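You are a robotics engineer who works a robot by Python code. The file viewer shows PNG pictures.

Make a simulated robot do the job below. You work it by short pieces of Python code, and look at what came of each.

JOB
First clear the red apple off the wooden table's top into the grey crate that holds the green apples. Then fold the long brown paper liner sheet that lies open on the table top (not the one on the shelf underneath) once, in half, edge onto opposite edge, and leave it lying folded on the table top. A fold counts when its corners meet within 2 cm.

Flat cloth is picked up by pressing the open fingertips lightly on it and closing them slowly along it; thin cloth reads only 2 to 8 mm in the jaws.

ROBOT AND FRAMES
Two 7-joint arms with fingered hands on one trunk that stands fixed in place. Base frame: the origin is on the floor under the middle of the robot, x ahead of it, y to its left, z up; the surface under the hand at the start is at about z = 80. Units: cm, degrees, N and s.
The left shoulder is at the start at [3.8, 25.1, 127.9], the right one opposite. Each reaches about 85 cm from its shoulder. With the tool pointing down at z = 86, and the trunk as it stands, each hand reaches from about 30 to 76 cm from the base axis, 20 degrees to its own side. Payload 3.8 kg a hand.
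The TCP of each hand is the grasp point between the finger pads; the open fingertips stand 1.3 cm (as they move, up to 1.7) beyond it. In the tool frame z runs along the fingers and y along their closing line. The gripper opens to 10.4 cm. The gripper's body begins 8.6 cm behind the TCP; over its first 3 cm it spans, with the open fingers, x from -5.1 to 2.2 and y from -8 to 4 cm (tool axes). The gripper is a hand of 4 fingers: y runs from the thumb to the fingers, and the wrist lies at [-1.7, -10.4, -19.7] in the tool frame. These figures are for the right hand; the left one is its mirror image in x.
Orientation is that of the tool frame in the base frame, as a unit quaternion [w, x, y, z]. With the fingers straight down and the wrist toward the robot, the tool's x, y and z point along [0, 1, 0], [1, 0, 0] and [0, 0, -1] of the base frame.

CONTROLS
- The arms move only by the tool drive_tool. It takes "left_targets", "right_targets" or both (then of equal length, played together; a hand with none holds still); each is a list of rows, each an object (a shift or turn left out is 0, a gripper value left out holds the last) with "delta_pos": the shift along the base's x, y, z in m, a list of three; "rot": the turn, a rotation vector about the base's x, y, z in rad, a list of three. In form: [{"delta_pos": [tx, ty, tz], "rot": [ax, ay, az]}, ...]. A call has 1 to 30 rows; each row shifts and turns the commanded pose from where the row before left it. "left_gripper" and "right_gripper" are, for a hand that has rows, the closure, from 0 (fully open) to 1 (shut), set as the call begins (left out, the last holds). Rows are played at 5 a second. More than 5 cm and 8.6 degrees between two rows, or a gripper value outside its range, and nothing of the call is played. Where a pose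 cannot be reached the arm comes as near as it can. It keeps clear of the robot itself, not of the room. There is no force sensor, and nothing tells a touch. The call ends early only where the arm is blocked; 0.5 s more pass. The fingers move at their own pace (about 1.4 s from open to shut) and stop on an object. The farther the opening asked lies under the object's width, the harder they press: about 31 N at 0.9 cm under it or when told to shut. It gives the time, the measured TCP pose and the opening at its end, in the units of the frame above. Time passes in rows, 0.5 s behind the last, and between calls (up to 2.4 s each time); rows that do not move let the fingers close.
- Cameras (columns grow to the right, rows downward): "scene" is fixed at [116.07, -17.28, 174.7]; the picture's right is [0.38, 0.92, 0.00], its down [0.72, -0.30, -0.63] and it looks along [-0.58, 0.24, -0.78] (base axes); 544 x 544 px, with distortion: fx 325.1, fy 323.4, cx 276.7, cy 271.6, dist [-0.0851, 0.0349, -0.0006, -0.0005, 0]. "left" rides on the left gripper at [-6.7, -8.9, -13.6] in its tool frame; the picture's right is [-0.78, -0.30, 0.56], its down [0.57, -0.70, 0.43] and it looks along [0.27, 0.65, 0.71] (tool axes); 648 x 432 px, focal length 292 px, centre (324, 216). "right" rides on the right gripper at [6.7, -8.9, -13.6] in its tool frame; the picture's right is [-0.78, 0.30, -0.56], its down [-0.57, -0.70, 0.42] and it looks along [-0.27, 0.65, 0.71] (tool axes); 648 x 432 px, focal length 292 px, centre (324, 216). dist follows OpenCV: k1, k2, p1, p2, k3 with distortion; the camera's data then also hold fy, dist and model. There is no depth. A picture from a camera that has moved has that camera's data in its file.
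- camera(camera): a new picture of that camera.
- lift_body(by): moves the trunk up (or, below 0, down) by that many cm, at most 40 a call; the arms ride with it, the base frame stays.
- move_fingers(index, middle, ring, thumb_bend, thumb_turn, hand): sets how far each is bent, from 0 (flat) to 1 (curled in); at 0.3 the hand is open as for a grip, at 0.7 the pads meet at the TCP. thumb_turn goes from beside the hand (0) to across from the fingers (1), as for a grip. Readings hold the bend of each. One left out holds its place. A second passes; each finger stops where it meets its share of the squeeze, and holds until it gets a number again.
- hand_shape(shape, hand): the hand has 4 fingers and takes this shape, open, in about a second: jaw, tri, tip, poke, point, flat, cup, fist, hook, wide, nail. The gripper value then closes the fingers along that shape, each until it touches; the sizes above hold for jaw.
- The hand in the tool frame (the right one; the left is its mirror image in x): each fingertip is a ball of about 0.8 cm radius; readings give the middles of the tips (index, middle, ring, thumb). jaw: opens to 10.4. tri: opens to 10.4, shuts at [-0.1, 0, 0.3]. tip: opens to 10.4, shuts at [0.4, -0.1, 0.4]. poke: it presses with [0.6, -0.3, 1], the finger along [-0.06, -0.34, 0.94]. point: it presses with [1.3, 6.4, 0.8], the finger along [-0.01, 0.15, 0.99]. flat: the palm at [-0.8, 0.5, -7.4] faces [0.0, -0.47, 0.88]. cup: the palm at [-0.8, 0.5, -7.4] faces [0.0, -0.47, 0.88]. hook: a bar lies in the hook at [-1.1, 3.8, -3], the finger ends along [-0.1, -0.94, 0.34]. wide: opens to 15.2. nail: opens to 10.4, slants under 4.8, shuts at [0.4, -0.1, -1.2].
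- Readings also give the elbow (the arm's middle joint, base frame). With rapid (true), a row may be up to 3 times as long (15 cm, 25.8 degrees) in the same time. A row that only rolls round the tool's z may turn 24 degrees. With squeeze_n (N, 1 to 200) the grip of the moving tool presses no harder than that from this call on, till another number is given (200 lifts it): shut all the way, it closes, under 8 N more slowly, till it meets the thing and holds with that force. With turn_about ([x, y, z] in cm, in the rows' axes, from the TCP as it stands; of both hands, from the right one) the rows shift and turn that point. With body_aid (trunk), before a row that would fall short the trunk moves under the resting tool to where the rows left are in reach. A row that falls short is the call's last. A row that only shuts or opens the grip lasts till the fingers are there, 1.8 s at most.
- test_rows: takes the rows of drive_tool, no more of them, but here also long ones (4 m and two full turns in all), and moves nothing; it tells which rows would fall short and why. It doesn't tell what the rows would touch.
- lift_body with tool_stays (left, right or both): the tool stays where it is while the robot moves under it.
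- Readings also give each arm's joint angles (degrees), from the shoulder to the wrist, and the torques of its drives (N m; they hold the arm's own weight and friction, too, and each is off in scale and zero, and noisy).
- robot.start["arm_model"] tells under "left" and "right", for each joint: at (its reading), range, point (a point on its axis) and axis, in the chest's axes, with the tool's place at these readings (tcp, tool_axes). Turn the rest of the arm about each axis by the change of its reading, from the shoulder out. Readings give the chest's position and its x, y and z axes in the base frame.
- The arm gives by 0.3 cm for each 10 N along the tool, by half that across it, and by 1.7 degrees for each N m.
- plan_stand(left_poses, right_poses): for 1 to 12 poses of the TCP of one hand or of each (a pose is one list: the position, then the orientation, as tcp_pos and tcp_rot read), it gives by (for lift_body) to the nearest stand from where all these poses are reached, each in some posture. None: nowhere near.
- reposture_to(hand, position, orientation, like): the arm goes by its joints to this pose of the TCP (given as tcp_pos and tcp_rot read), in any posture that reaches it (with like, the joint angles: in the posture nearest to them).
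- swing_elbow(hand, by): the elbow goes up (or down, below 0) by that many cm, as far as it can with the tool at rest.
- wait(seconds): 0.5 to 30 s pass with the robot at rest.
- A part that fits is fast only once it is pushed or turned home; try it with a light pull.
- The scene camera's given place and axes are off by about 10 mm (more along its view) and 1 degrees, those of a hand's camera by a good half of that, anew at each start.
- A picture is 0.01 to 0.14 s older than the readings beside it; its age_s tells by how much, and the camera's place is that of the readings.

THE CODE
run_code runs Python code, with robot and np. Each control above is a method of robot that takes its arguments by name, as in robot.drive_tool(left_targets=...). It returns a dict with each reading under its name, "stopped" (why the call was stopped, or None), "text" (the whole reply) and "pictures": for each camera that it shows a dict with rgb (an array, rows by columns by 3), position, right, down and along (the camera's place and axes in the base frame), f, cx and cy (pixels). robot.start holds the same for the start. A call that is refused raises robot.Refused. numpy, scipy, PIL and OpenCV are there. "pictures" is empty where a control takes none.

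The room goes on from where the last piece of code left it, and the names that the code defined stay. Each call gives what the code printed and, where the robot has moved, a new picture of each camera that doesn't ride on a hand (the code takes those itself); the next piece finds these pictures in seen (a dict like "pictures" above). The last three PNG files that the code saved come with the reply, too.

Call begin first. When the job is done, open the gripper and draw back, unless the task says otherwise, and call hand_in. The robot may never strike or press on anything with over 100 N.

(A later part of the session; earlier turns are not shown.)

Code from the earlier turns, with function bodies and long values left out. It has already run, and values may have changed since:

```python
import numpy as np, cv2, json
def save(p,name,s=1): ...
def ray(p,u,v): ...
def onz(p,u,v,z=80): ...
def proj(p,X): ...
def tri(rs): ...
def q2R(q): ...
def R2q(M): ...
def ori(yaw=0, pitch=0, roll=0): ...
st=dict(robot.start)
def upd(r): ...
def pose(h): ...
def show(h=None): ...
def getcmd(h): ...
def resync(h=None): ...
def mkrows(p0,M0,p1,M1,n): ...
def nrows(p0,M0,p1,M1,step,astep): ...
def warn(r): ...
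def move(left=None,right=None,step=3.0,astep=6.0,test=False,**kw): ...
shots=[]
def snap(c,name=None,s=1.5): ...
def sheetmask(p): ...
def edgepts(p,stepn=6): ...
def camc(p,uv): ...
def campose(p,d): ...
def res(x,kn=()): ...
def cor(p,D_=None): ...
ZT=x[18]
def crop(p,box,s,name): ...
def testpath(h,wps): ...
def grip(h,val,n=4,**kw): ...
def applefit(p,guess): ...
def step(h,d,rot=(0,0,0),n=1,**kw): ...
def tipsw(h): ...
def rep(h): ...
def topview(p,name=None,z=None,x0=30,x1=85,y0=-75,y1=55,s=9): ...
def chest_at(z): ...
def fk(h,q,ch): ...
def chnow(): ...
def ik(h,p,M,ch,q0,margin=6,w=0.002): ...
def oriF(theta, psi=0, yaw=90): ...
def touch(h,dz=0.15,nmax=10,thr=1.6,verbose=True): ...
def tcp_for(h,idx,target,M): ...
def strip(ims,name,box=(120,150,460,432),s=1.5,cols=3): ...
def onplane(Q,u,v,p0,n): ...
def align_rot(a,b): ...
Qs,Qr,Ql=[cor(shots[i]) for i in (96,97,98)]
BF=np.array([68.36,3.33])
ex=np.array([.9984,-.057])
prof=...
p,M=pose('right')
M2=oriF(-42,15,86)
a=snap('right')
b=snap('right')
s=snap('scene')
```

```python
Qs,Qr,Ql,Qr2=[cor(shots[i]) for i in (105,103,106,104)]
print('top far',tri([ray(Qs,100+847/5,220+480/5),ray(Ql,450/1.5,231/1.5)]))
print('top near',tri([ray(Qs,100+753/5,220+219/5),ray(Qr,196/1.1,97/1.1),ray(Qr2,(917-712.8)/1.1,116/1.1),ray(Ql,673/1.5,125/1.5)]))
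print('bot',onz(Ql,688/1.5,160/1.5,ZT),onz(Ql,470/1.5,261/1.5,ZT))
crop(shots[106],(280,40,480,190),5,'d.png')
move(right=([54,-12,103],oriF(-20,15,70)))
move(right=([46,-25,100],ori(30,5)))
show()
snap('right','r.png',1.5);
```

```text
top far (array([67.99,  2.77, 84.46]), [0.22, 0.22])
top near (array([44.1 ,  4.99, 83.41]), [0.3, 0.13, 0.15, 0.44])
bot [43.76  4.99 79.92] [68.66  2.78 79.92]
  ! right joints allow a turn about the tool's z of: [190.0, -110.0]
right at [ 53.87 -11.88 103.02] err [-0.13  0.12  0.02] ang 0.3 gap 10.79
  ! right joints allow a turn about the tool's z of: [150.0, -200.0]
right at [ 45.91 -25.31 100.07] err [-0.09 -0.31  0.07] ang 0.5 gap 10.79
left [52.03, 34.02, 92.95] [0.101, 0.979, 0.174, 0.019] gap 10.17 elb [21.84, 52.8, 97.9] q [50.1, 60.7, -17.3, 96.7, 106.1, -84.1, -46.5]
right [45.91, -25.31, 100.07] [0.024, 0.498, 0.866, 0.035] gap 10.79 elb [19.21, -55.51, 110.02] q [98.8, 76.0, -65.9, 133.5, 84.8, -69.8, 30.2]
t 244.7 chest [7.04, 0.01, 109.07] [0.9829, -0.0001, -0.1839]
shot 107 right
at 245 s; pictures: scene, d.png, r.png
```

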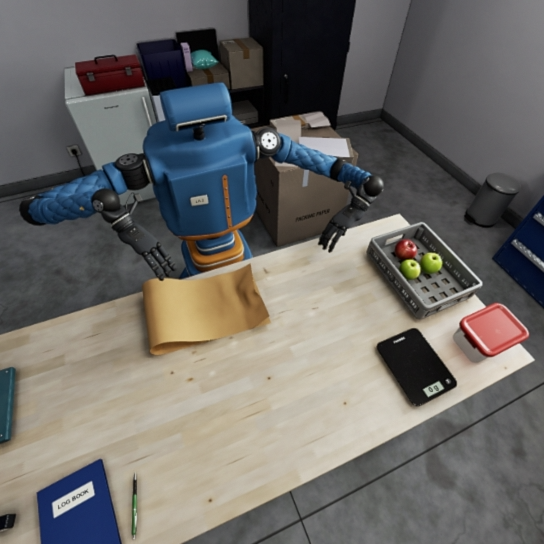

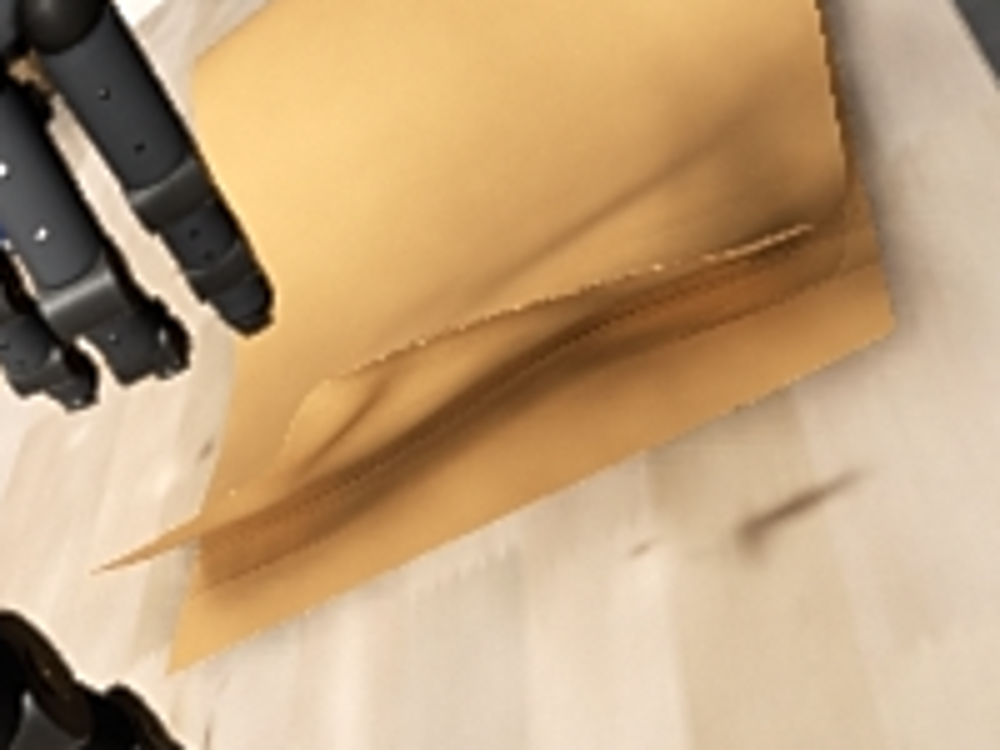

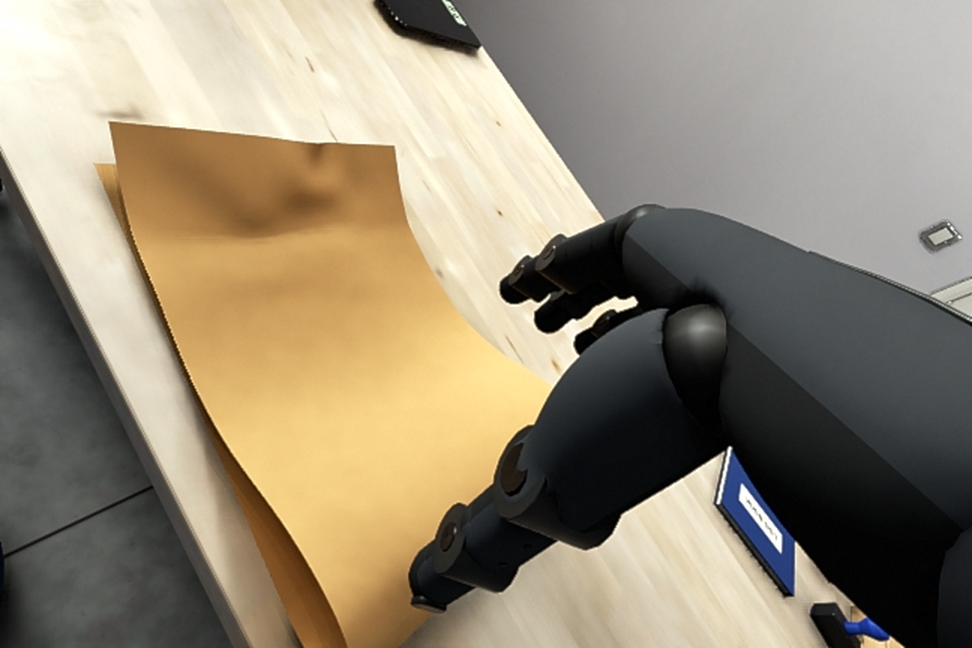

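```python
def dens(pl,n=30):
    pl=np.array(pl,float);return np.vstack([np.linspace(pl[i],pl[i+1],n) for i in range(len(pl)-1)])
Q7=cor(shots[107])
c106=dens([(810,228),(660,268),(500,315),(330,380),(290,440),(230,492),(92,573)])/5+[280,40]
r106=[ray(Ql,*a) for a in c106]
for u,v in [(108,121),(160,127),(200,131),(250,136),(290,140),(320,143),(355,145),(395,146)]:
    r0=ray(Q7,u/1.5,v/1.5);print(min((tri([r0,r1]) for r1 in r106),key=lambda t:t[1][0]))
for u,v in [(130,232),(250,235),(330,222),(405,215)]: print('crease',onz(Q7,u/1.5,v/1.5,80.3))
move(left=([46,22,87],ori(-60,25)))
snap('left','l.png',1.5);show('left')
```

```text
(array([44.38,  5.15, 83.84]), [0.04, 0.04])
(array([47.08,  4.35, 84.28]), [0.02, 0.02])
(array([49.49,  3.74, 84.68]), [0.02, 0.02])
(array([52.77,  2.93, 85.16]), [0.0, 0.0])
(array([55.85,  2.36, 85.47]), [0.03, 0.03])
(array([58.73,  2.29, 85.27]), [0.01, 0.01])
(array([63.15,  2.79, 84.62]), [0.02, 0.02])
(array([68.17,  2.68, 84.68]), [0.1, 0.1])
crease [43.34 -1.53 80.3 ]
crease [51.09 -3.05 80.3 ]
crease [58.93 -2.75 80.3 ]
crease [68.49 -3.06 80.3 ]
  ! left joints allow a turn about the tool's z of: [180.0, -50.0]
left at [45.87 22.04 86.96] err [-0.13  0.04 -0.04] ang 0.3 gap 10.17
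shot 108 left
left [45.87, 22.04, 86.96] [0.208, 0.944, 0.251, 0.057] gap 10.17 elb [13.28, 53.32, 93.72] q [16.6, 62.1, -7.8, 126.5, 94.4, -49.0, -30.8]
t 246.8 chest [7.01, -0.01, 109.07] [0.983, 0.0, -0.1836]
at 247 s; pictures: scene, l.png
```

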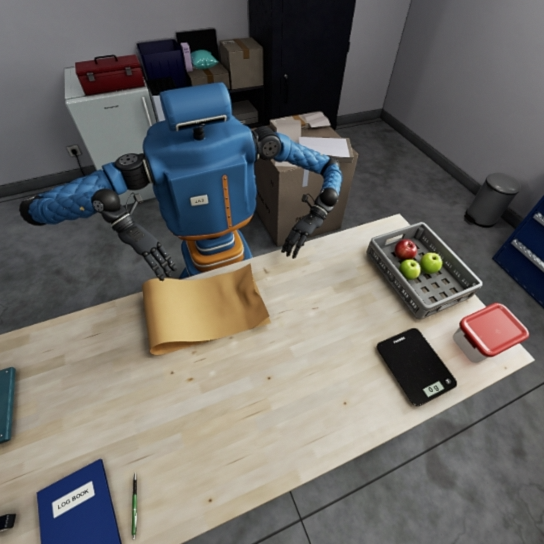

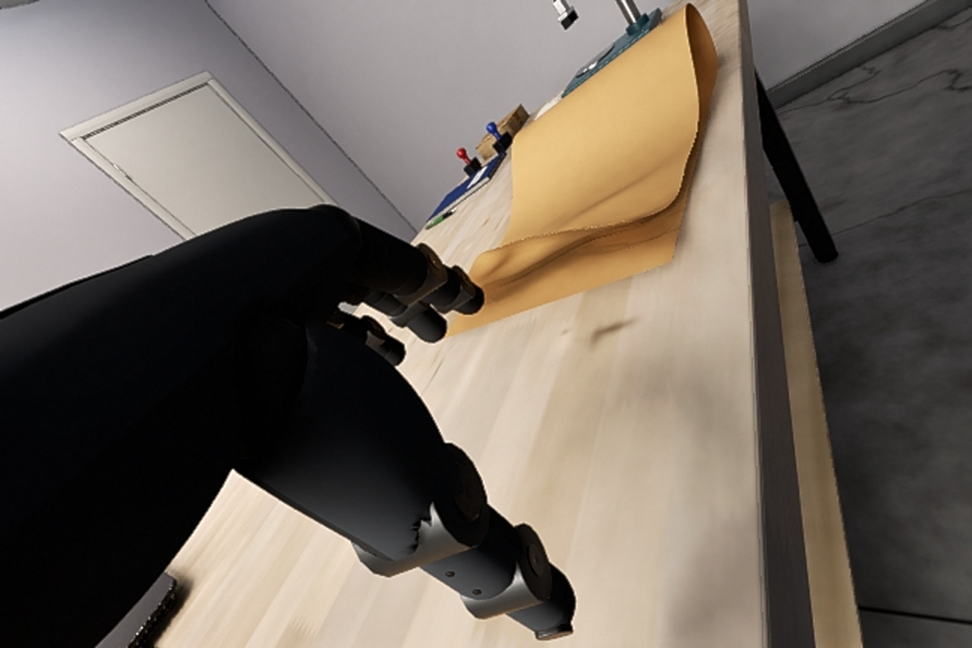

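```python
r=upd(robot.hand_shape(shape='jaw',hand='left'))
Mq=ori(-93.5,1)
def thumb_at(h,y,z,M,x=56.0): return tcp_for(h,3,[x,y,z],M)
move(left=(thumb_at('left',12,92,Mq),Mq),right=([45,-24,98],ori(35,8)))
testpath('left',[(thumb_at('left',0.3,88,Mq),Mq),(thumb_at('left',2.6,81,Mq),Mq)])
move(left=(thumb_at('left',0.2,89,Mq),Mq),step=2)
move(left=(thumb_at('left',0.4,85.6,Mq),Mq),step=1);print(tipsw('left'),st['left_bend'])
snap('right','r.png',1.5);snap('left','l.png',1.5);show()
```

```text
! left joints allow a turn about the tool's z of: [120.0, -230.0]
  ! right joints allow a turn about the tool's z of: [130.0, -210.0]
left at [55.62  5.97 92.23] err [ 0.   -0.08 -0.01] ang 0.1 gap 10.17
right at [ 45.14 -23.83  97.97] err [ 0.14  0.17 -0.03] ang 0.4 gap 10.79
every row is in reach
left fingertips at the last pose, as now bent (base frame): [[54.1, -9.0, 81.1], [56.4, -9.3, 81.0], [58.8, -9.3, 81.4], [56.0, 2.8, 81.1]]
  ! left joints allow a turn about the tool's z of: [50.0, -180.0]
left at [55.74 -5.71 89.11] err [ 0.12  0.04 -0.13] ang 0.1 gap 10.17
  ! left joints allow a turn about the tool's z of: [50.0, -180.0]
left at [55.5  -5.41 85.91] err [-0.12  0.14  0.07] ang 0.1 gap 10.17
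[[ 53.94 -11.18  85.77]
 [ 56.24 -11.41  85.59]
 [ 58.72 -11.49  85.96]
 [ 55.88   0.54  85.66]] [0.31, 0.3, 0.3, 0.29, 0.98]
shot 109 right
shot 110 left
left [55.5, -5.41, 85.91] [0.009, 1.0, -0.03, -0.001] gap 10.17 elb [38.19, 26.46, 96.13] q [74.3, 6.7, -53.2, 75.5, 77.7, -81.8, -37.5]
right [45.13, -23.9, 98.06] [0.03, 0.46, 0.885, 0.065] gap 10.79 elb [17.7, -56.32, 109.05] q [94.6, 78.7, -66.9, 136.9, 83.0, -61.3, 27.1]
t 253.7 chest [7.14, -0.14, 109.07] [0.9828, 0.0002, -0.1844]
at 254 s; pictures: scene, r.png, l.png
```

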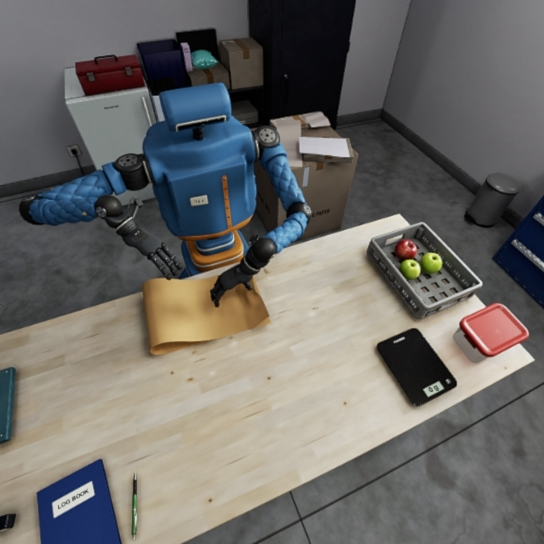

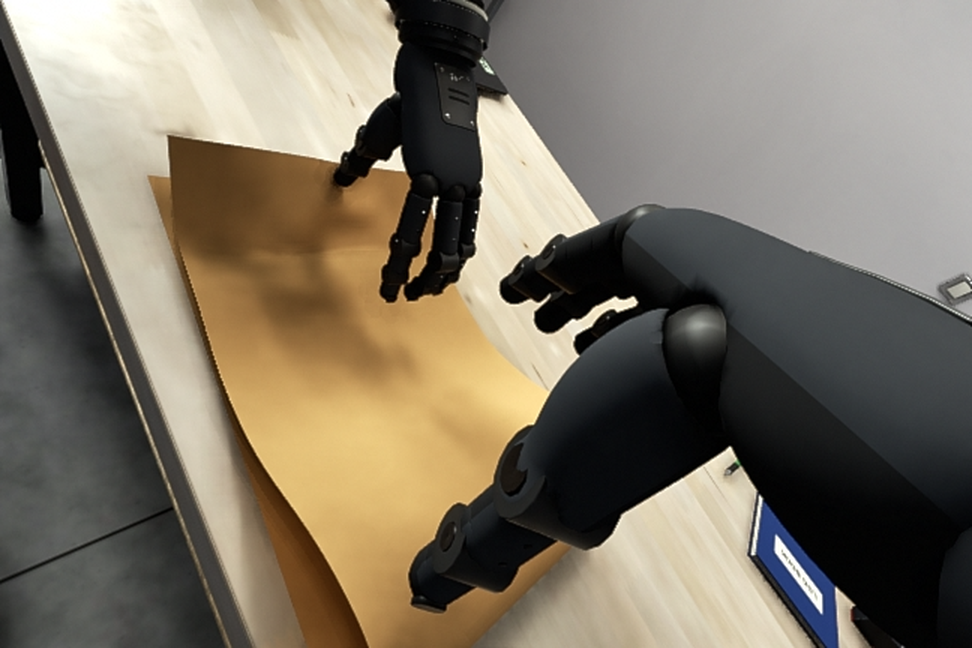

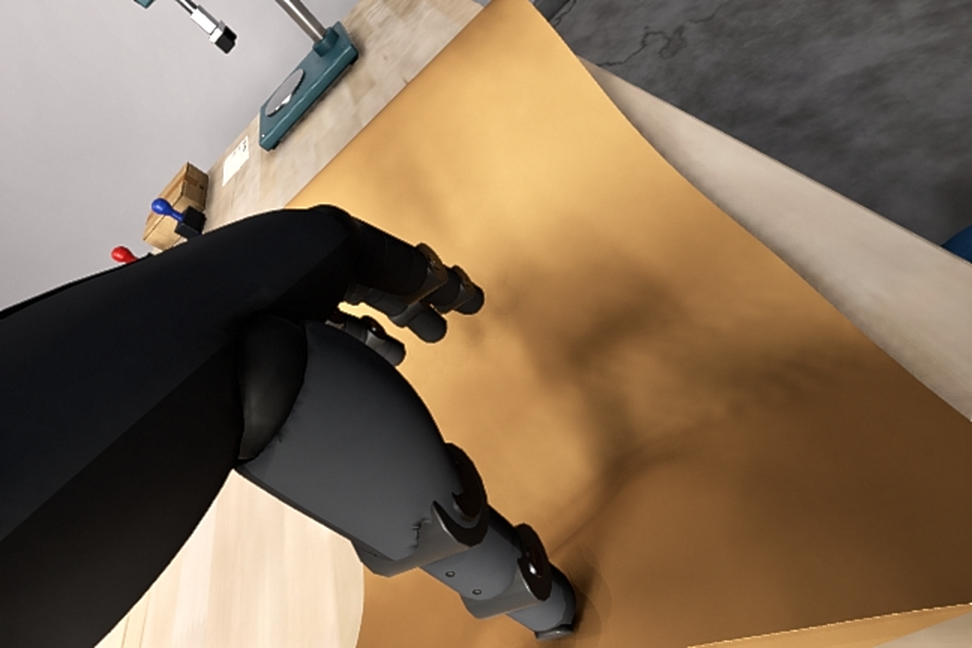

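```python
ims=[]
for y,z in ((1.3,84.2),(2.0,82.8),(2.3,81.7)):
    move(left=(thumb_at('left',y,z,Mq),Mq),step=0.6);ims.append(snap('right')['rgb'])
print(touch('left',nmax=7,thr=1.3));ims.append(snap('right')['rgb'])
strip(ims,'m.png',box=(60,50,380,300),s=2,cols=2)
snap('left','l.png',1.5);s=snap('scene');crop(s,(130,240,300,370),6,'c.png');print(tipsw('left'))
```

```text
! left joints allow a turn about the tool's z of: [50.0, -180.0]
left at [55.67 -4.63 84.56] err [0.05 0.02 0.12] ang 0.2 gap 10.17
shot 111 right
  ! left joints allow a turn about the tool's z of: [60.0, -120.0]
left at [55.5  -3.97 83.  ] err [-0.12 -0.02 -0.04] ang 0.2 gap 10.17
shot 112 right
  ! left joints allow a turn about the tool's z of: [50.0, -120.0]
left at [55.72 -3.59 81.89] err [ 0.1   0.06 -0.05] ang 0.2 gap 10.17
shot 113 right
[55.67 -3.69 81.59] tipz [81.44 81.27 81.65 81.43] gap 10.17 bend [0.31, 0.3, 0.3, 0.29, 0.98] tq [18.26, -2.41, 5.51, 3.71, 0.53, 0.63, 0.03]
[55.7  -3.62 81.38] tipz [81.23 81.06 81.44 81.22] gap 10.17 bend [0.31, 0.3, 0.3, 0.29, 0.98] tq [18.01, -2.43, 5.71, 4.01, 0.68, 0.62, 0.06]
[55.69 -3.75 81.42] tipz [81.27 81.1  81.48 81.26] gap 10.17 bend [0.31, 0.3, 0.3, 0.29, 0.98] tq [17.43, -2.61, 5.4, 3.83, 0.5, 0.62, 0.06]
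[55.6  -3.55 81.23] tipz [81.08 80.91 81.29 81.07] gap 10.17 bend [0.31, 0.3, 0.3, 0.34, 0.98] tq [17.05, -2.0, 5.2, 3.46, 0.51, 0.54, 0.05]
[55.62 -3.58 81.19] tipz [81.05 80.88 81.27 81.02] gap 9.4 bend [0.31, 0.3, 0.3, 0.36, 0.98] tq [16.13, -2.23, 4.96, 3.39, 0.44, 0.59, 0.02]
[55.65 -3.64 81.06] tipz [80.96 80.79 81.18 80.79] gap 9.39 bend [0.31, 0.3, 0.3, 0.36, 0.98] tq [15.26, -1.32, 4.16, 3.31, 0.21, 0.09, 0.06]
True
shot 114 right
shot 115 left
shot 116 scene
[[54.09 -9.41 80.96]
 [56.39 -9.64 80.79]
 [58.87 -9.72 81.18]
 [55.97  2.38 80.79]]
at 263 s; pictures: scene, m.png, l.png, c.png
```

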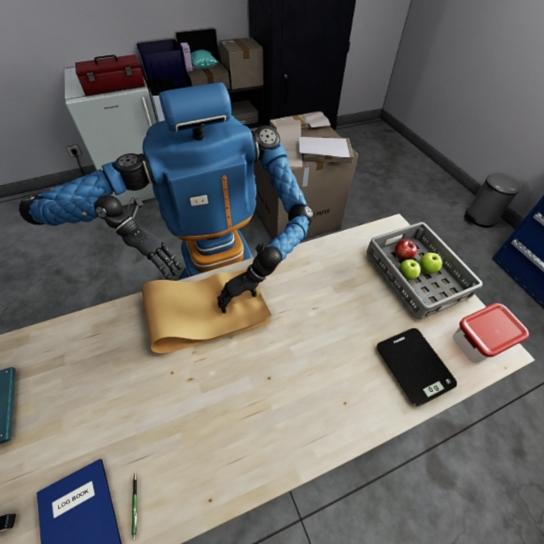

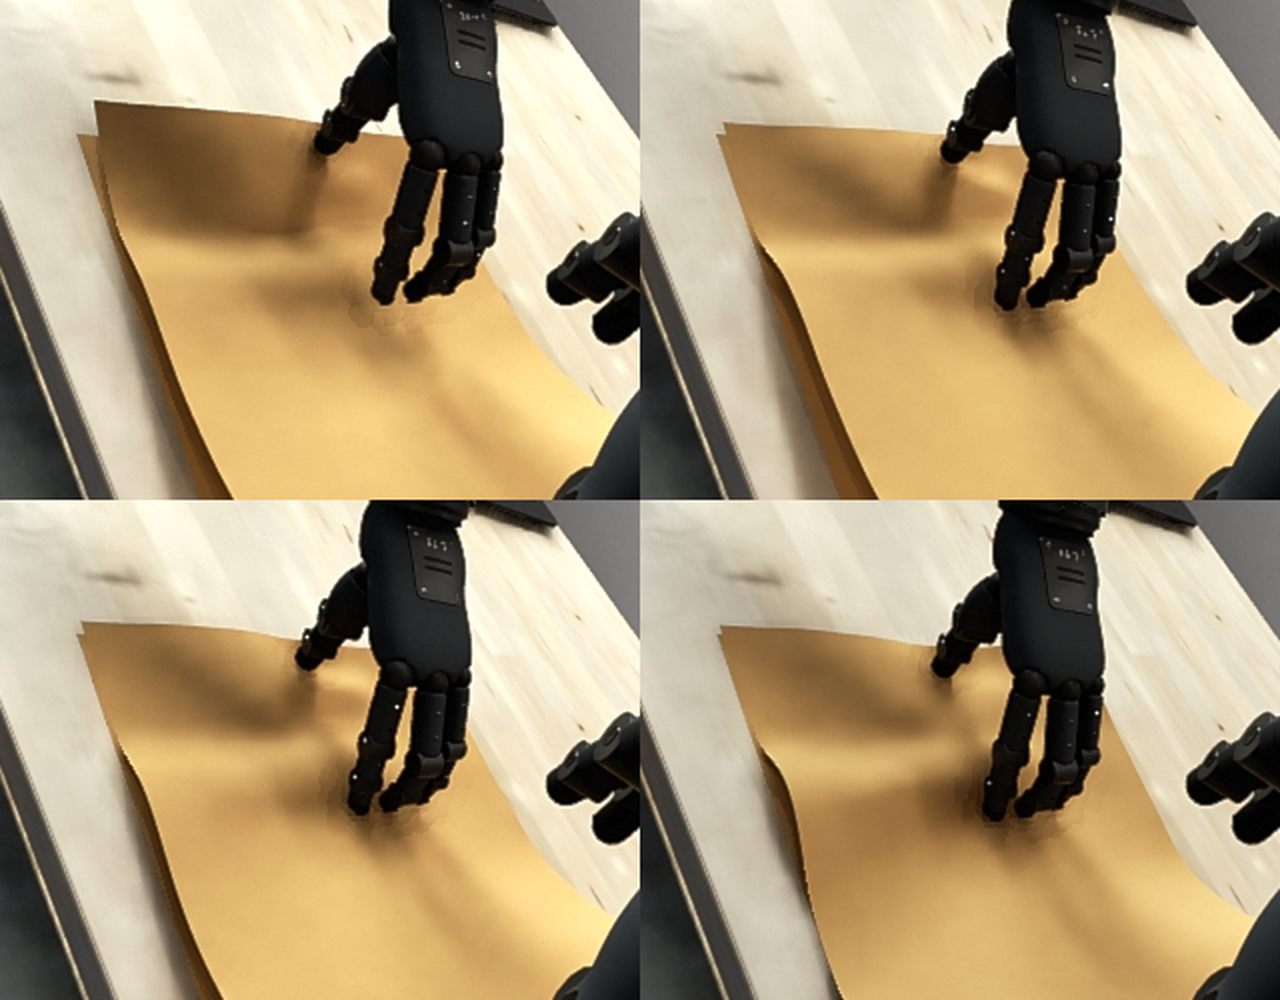

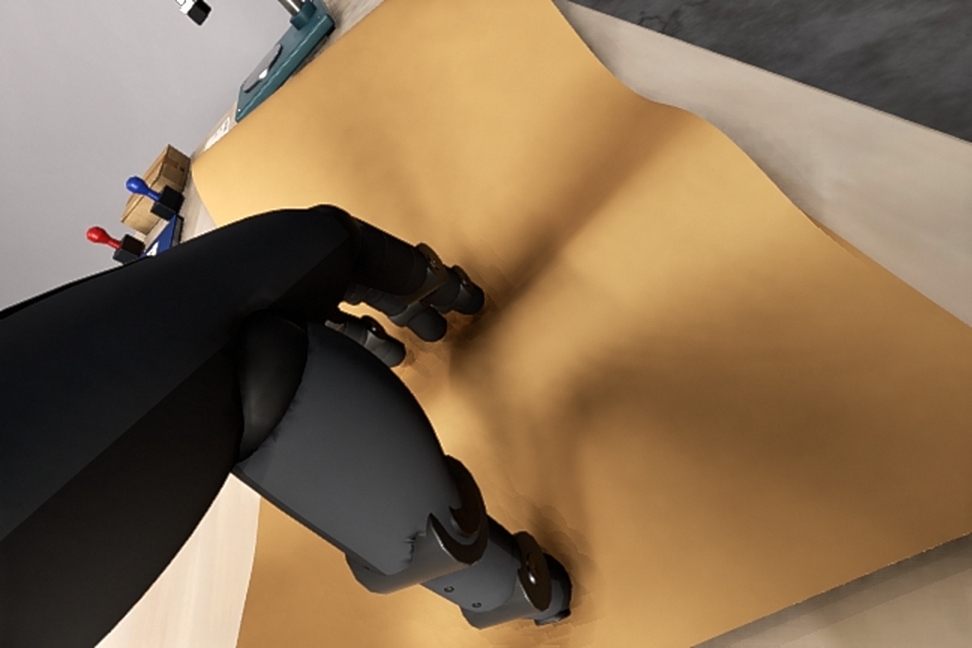

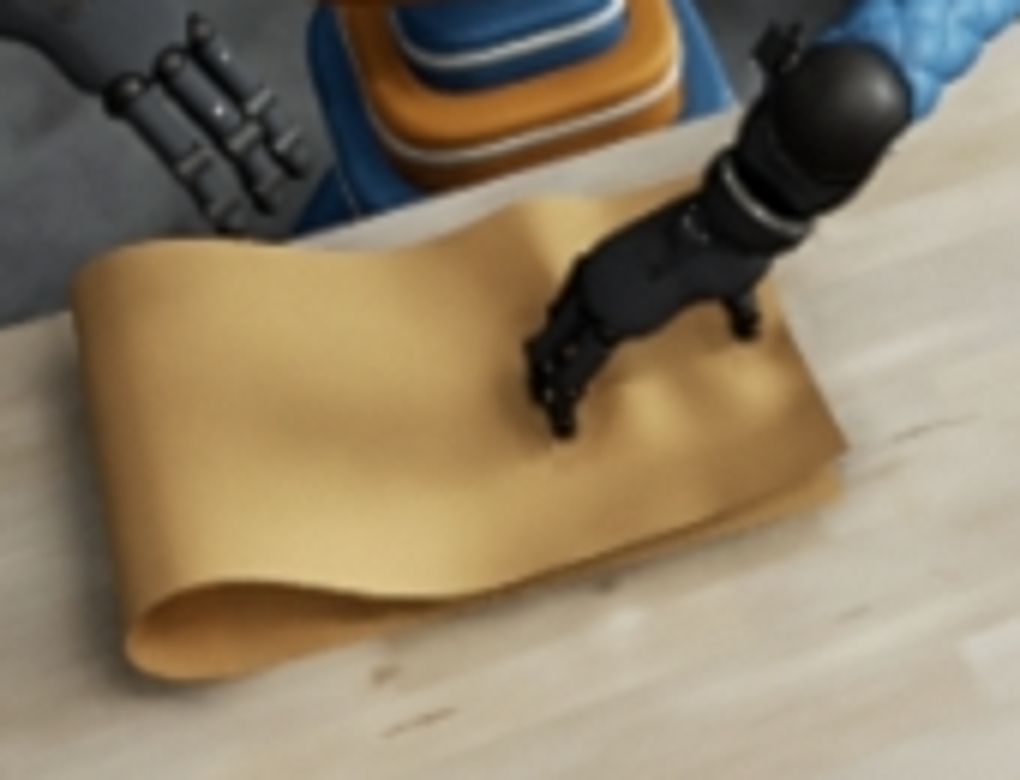

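```python
upd(robot.wait(seconds=4))
for y,z in ((2.2,82.0),(1.9,83),(1.2,84.3),(0.4,85.8),(0.2,89)):
    move(left=(thumb_at('left',y,z,Mq),Mq),step=0.7)
move(left=([50,24,92],ori(-65,18)))
a=snap('right','r.png',1.5);b=snap('left','l.png',1.5);s=snap('scene');crop(s,(130,240,300,370),6,'c.png')
```

```text
! left joints allow a turn about the tool's z of: [50.0, -120.0]
left at [55.7  -3.63 82.04] err [-0.03 -0.09 -0.14] ang 0.2 gap 9.28
  ! left joints allow a turn about the tool's z of: [50.0, -120.0]
left at [55.87 -3.84 83.19] err [ 0.07  0.12 -0.02] ang 0.2 gap 9.3
  ! left joints allow a turn about the tool's z of: [50.0, -180.0]
left at [55.78 -4.84 84.45] err [ 0.03 -0.04 -0.05] ang 0.2 gap 9.3
  ! left joints allow a turn about the tool's z of: [50.0, -180.0]
left at [55.61 -5.53 86.14] err [-0.14  0.07  0.14] ang 0.2 gap 9.3
  ! left joints allow a turn about the tool's z of: [50.0, -180.0]
left at [55.8  -5.85 89.25] err [ 0.05 -0.05  0.05] ang 0.3 gap 9.3
  ! left joints allow a turn about the tool's z of: [160.0, -170.0]
left at [50.12 23.94 91.82] err [ 0.12 -0.06 -0.18] ang 0.5 gap 9.3
shot 117 right
shot 118 left
shot 119 scene
at 278 s; pictures: scene, r.png, l.png, c.png
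```

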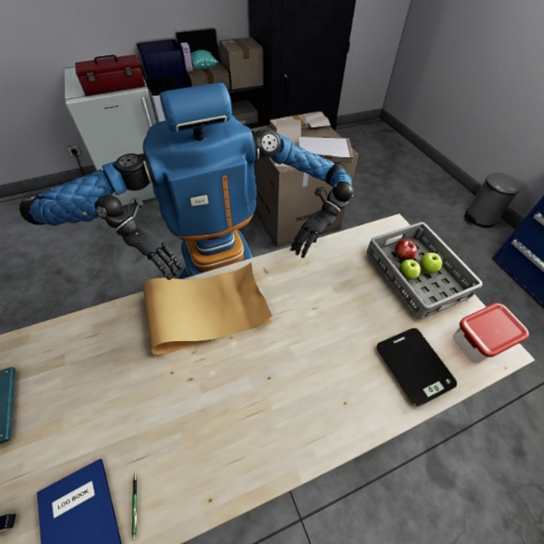

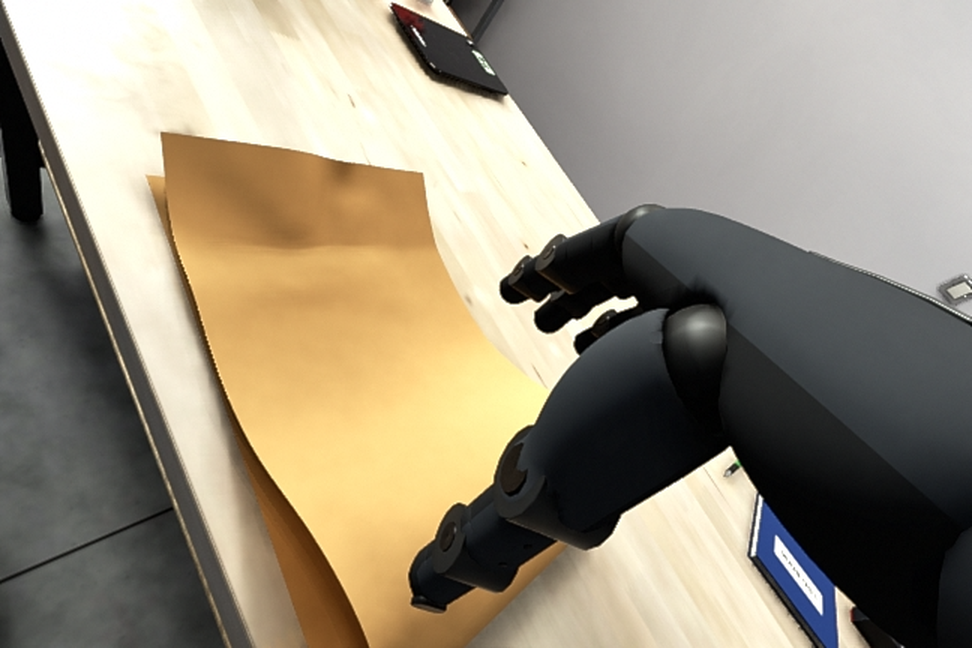

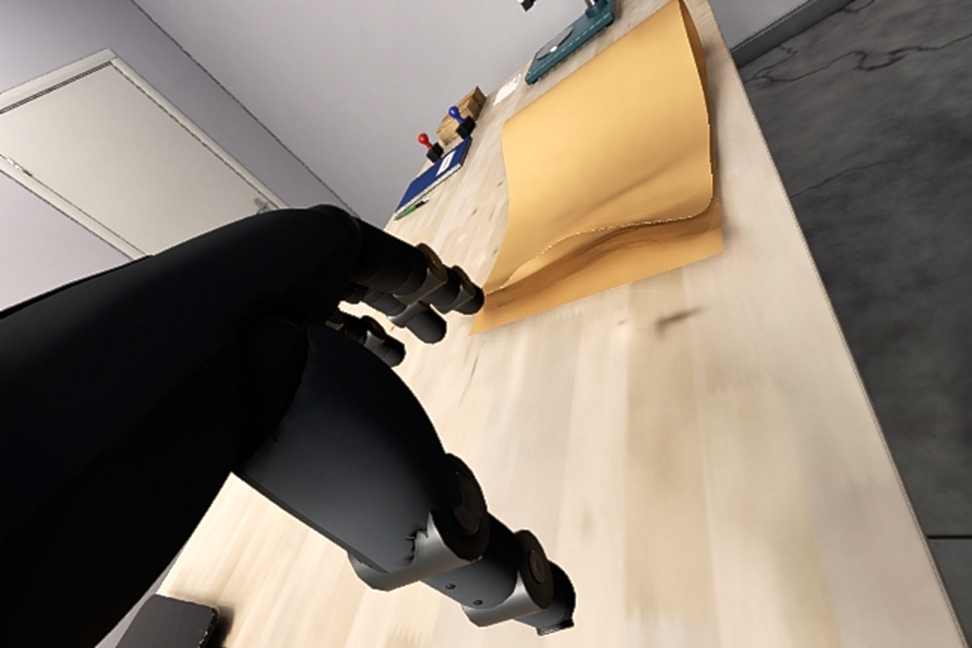

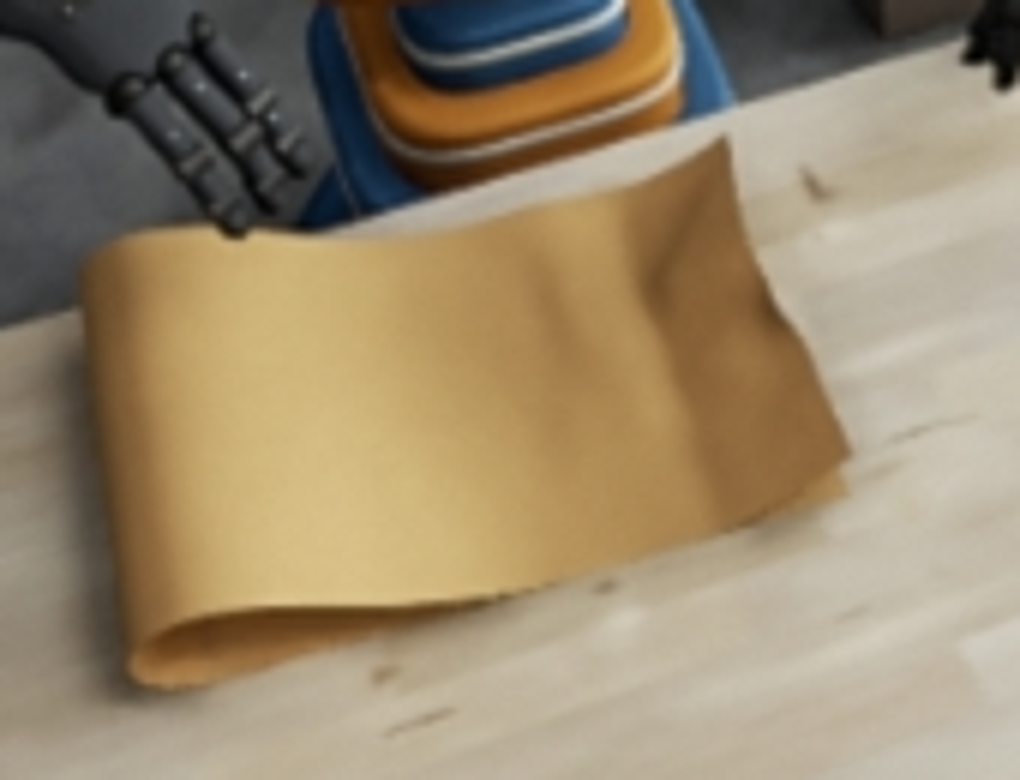

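```python
Qr,Ql,Qs=[cor(shots[i]) for i in (117,118,119)]
crop(shots[118],(300,100,500,240),5,'d.png')
cl=dens([(712,205),(690,217),(640,223),(590,231),(555,242),(535,258),(515,277),(487,294)])/1.5
rl=[ray(Ql,*a) for a in cl]
for u,v in [(161,131),(200,137),(250,145),(300,152),(340,160),(380,167),(423,172)]:
    r0=ray(Qr,u/1.5,v/1.5);print(min((tri([r0,r1]) for r1 in rl),key=lambda t:t[1][0]))
print('near',tri([ray(Qr,161/1.5,131/1.5),ray(Qs,130+726/6,240+133/6)]),'far',tri([ray(Qr,423/1.5,172/1.5),ray(Qs,130+852/6,240+456/6)]))
print(onz(Qr,146/1.5,175/1.5,ZT),onz(Ql,724/1.5,251/1.5,ZT),onz(Ql,470/1.5,333/1.5,ZT))
```

```text
(array([43.92,  5.28, 83.98]), [0.0, 0.0])
(array([46.18,  4.8 , 84.28]), [0.0, 0.0])
(array([49.32,  3.94, 84.85]), [0.02, 0.02])
(array([52.93,  3.24, 85.32]), [0.02, 0.02])
(array([56.98,  3.32, 84.87]), [0.01, 0.01])
(array([62.16,  3.8 , 84.11]), [0.0, 0.0])
(array([64.87,  2.03, 84.32]), [1.67, 1.67])
near (array([44.  ,  5.48, 83.8 ]), [0.0, 0.0]) far (array([68.21,  3.82, 83.96]), [0.04, 0.04])
[43.33  5.   79.92] [43.69  4.86 79.92] [68.64  2.84 79.92]
at 278 s; pictures: d.png
```

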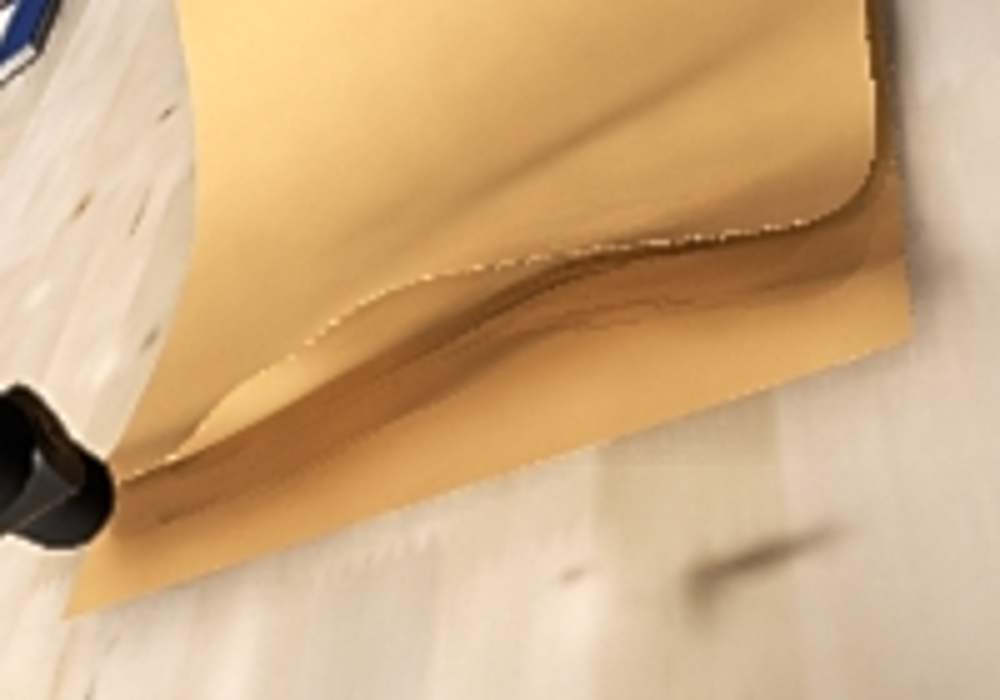

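```python
r=upd(robot.move_fingers(hand='left',thumb_bend=0.38,index=0.3,middle=0.3,ring=0.3));print(st['left_fingertips'])
Mq=ori(-93.5,0)
move(left=(thumb_at('left',10,92,Mq,55.5),Mq))
move(left=(thumb_at('left',1.3,89,Mq,55.5),Mq),step=2)
for y,z in ((1.5,85.7),(2.3,84.2),(2.9,82.8),(3.2,81.6)):
    move(left=(thumb_at('left',y,z,Mq,55.5),Mq),step=0.7)
print(touch('left',nmax=7,thr=1.3));print(tipsw('left'),st['left_fingertips'])
snap('right','r.png',1.5);snap('left','l.png',1.5);s=snap('scene');crop(s,(130,240,300,370),6,'c.png')
```

```text
[[-1.21, 5.85, 0.25], [1.11, 5.94, 0.43], [3.58, 5.88, 0.05], [-0.23, -5.07, 0.35]]
  ! left joints allow a turn about the tool's z of: [110.0, -220.0]
left at [55.38  5.01 92.24] err [-0.04  0.08 -0.11] ang 0.2 gap 9.52
  ! left joints allow a turn about the tool's z of: [60.0, -190.0]
left at [55.34 -3.59 89.43] err [-0.08  0.18  0.08] ang 0.4 gap 9.52
  ! left joints allow a turn about the tool's z of: [60.0, -190.0]
left at [55.57 -3.77 85.99] err [ 0.15 -0.2  -0.06] ang 0.4 gap 9.52
  ! left joints allow a turn about the tool's z of: [60.0, -200.0]
left at [55.52 -2.82 84.71] err [ 0.1  -0.05  0.16] ang 0.5 gap 9.52
  ! left joints allow a turn about the tool's z of: [60.0, -200.0]
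left at [55.28 -2.16 83.09] err [-0.14  0.01 -0.06] ang 0.3 gap 9.52
  ! left joints allow a turn about the tool's z of: [60.0, -200.0]
left at [55.34 -1.92 82.02] err [-0.08 -0.05  0.07] ang 0.4 gap 9.52
[55.31 -1.78 81.68] tipz [81.45 81.26 81.63 81.32] gap 9.52 bend [0.31, 0.31, 0.3, 0.4, 0.97] tq [17.02, -1.75, 5.74, 3.31, 0.65, 0.66, 0.04]
[55.38 -1.85 81.45] tipz [81.22 81.03 81.4  81.09] gap 9.52 bend [0.31, 0.31, 0.3, 0.4, 0.97] tq [17.44, -2.05, 5.82, 3.71, 0.56, 0.67, 0.05]
[55.29 -1.9  81.38] tipz [81.15 80.96 81.33 81.02] gap 9.52 bend [0.31, 0.31, 0.3, 0.4, 0.97] tq [17.22, -1.51, 5.7, 3.45, 0.56, 0.6, 0.04]
[55.42 -1.83 81.31] tipz [81.08 81.03 81.26 80.95] gap 9.52 bend [0.31, 0.3, 0.3, 0.4, 0.97] tq [16.76, -1.01, 5.43, 3.23, 0.36, 0.52, 0.04]
[55.43 -1.87 81.27] tipz [81.05 81.   81.24 80.9 ] gap 9.51 bend [0.31, 0.31, 0.3, 0.4, 0.97] tq [15.02, -1.48, 4.8, 2.52, 0.11, 0.58, -0.02]
True
[[53.91 -7.65 81.05]
 [56.21 -7.86 81.  ]
 [58.69 -7.93 81.24]
 [55.47  3.2  80.9 ]] [[-1.21, 5.85, 0.25], [1.1, 5.94, 0.29], [3.58, 5.88, 0.05], [-0.23, -5.07, 0.35]]
shot 120 right
shot 121 left
shot 122 scene
at 293 s; pictures: scene, r.png, l.png, c.png
```

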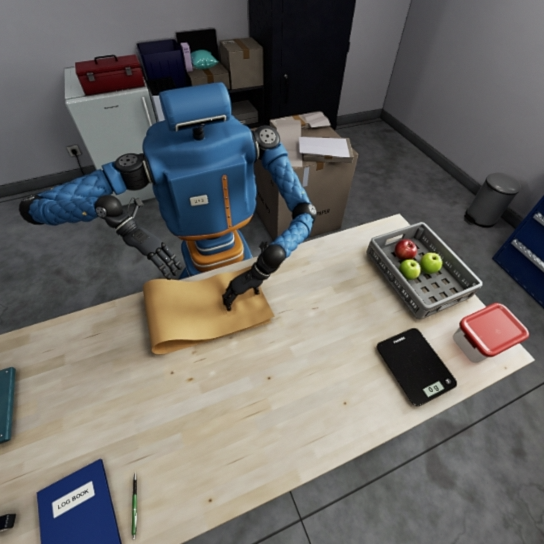

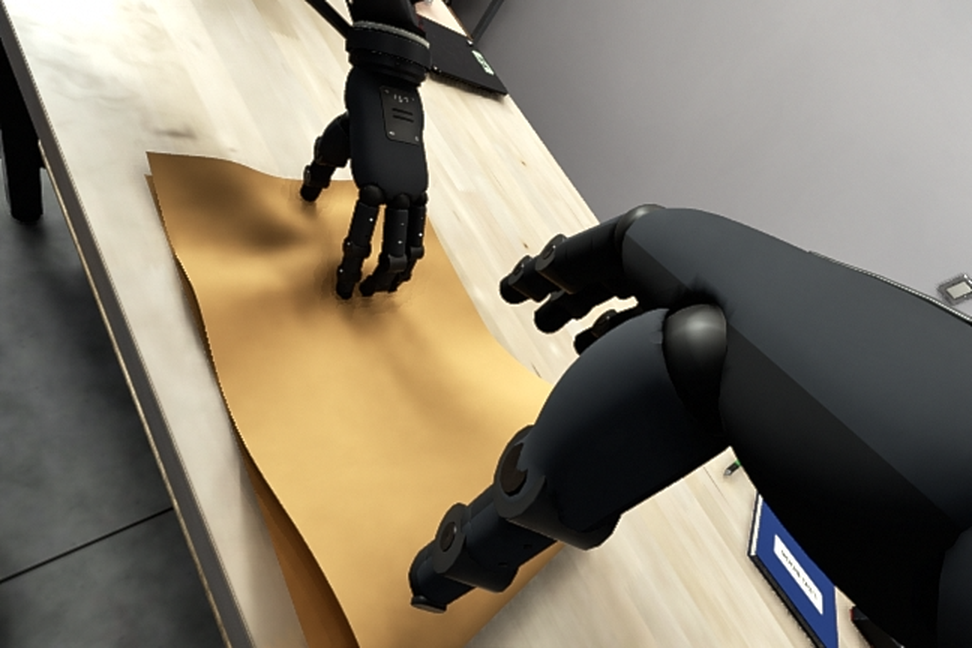

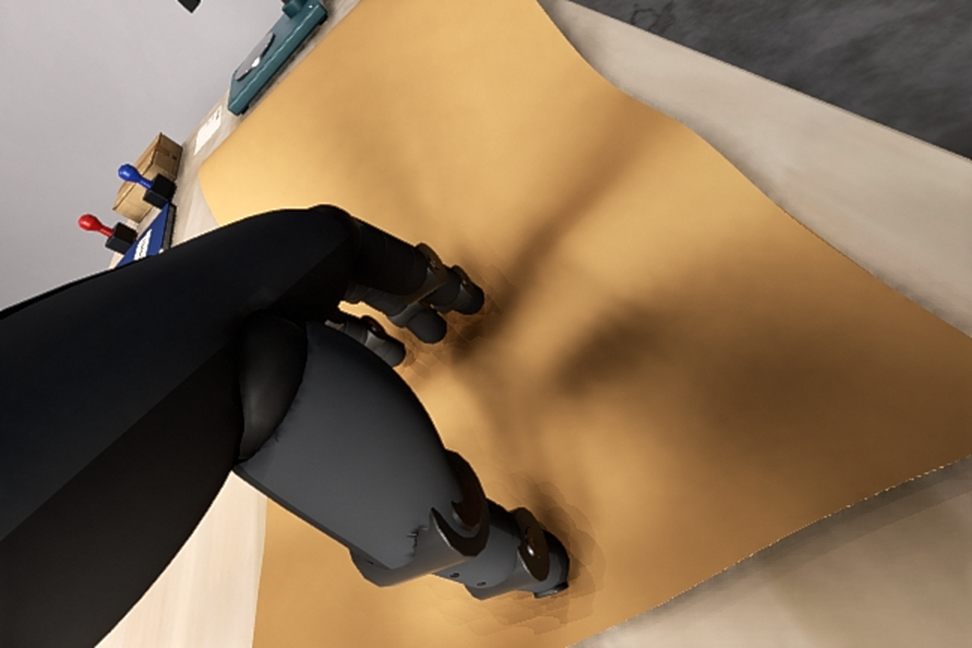

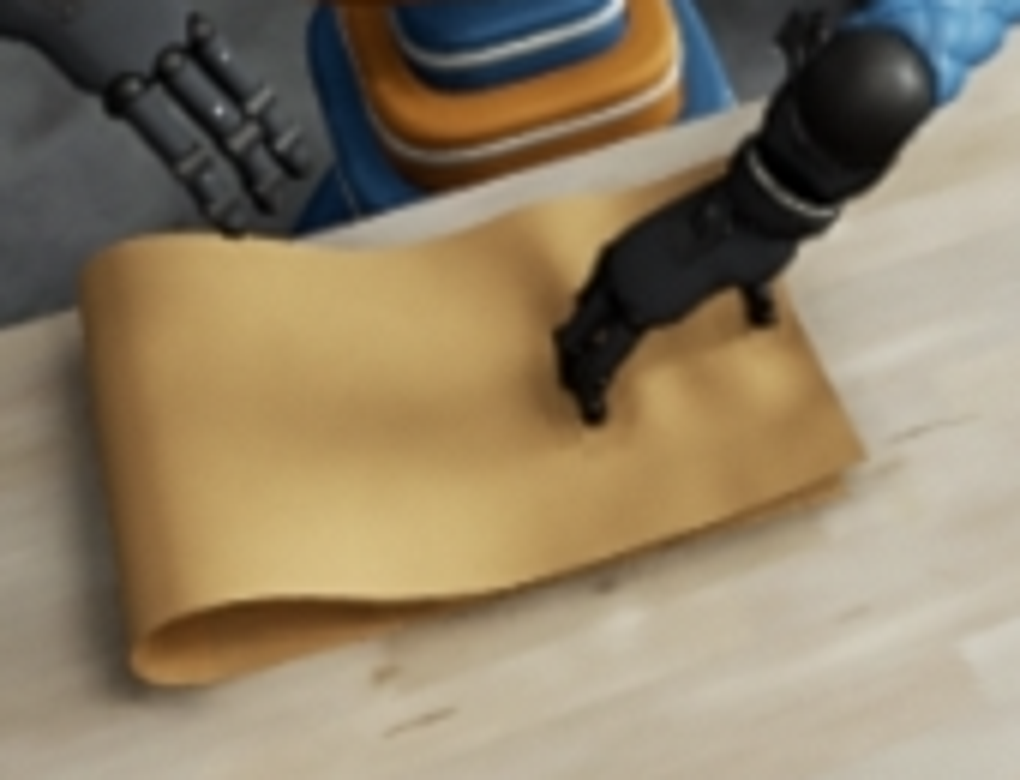

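```python
ims=[];ims2=[]
for b in (0.46,0.52):
    r=upd(robot.move_fingers(hand='left',thumb_bend=b));rep('left');print(st['left_fingertips'])
    ims.append(snap('right')['rgb']);ims2.append(snap('left')['rgb'])
strip(ims,'m.png',box=(60,50,380,300),s=2.2,cols=2);strip(ims2,'n.png',box=(150,0,648,432),s=1.4,cols=2)
s=snap('scene');crop(s,(130,240,300,370),6,'c.png')
```

```text
[55.44 -1.94 81.22] tipz [81.   80.96 81.19 80.89] gap 8.74 bend [0.31, 0.3, 0.3, 0.57, 0.97] tq [15.23, -1.59, 4.51, 3.21, 0.37, 0.52, 0.07]
[[-1.21, 5.85, 0.25], [1.15, 6.12, 0.28], [3.58, 5.88, 0.05], [-0.3, -4.29, 0.31]]
shot 123 right
shot 124 left
[55.45 -1.91 81.24] tipz [80.99 80.96 81.18 80.97] gap 8.24 bend [0.3, 0.29, 0.3, 0.6, 0.98] tq [15.29, -2.2, 4.28, 2.98, 0.44, 0.53, 0.07]
[[-1.21, 5.85, 0.25], [1.15, 6.12, 0.28], [3.58, 5.88, 0.05], [-0.39, -3.79, 0.27]]
shot 125 right
shot 126 left
shot 127 scene
at 295 s; pictures: scene, m.png, n.png, c.png
```

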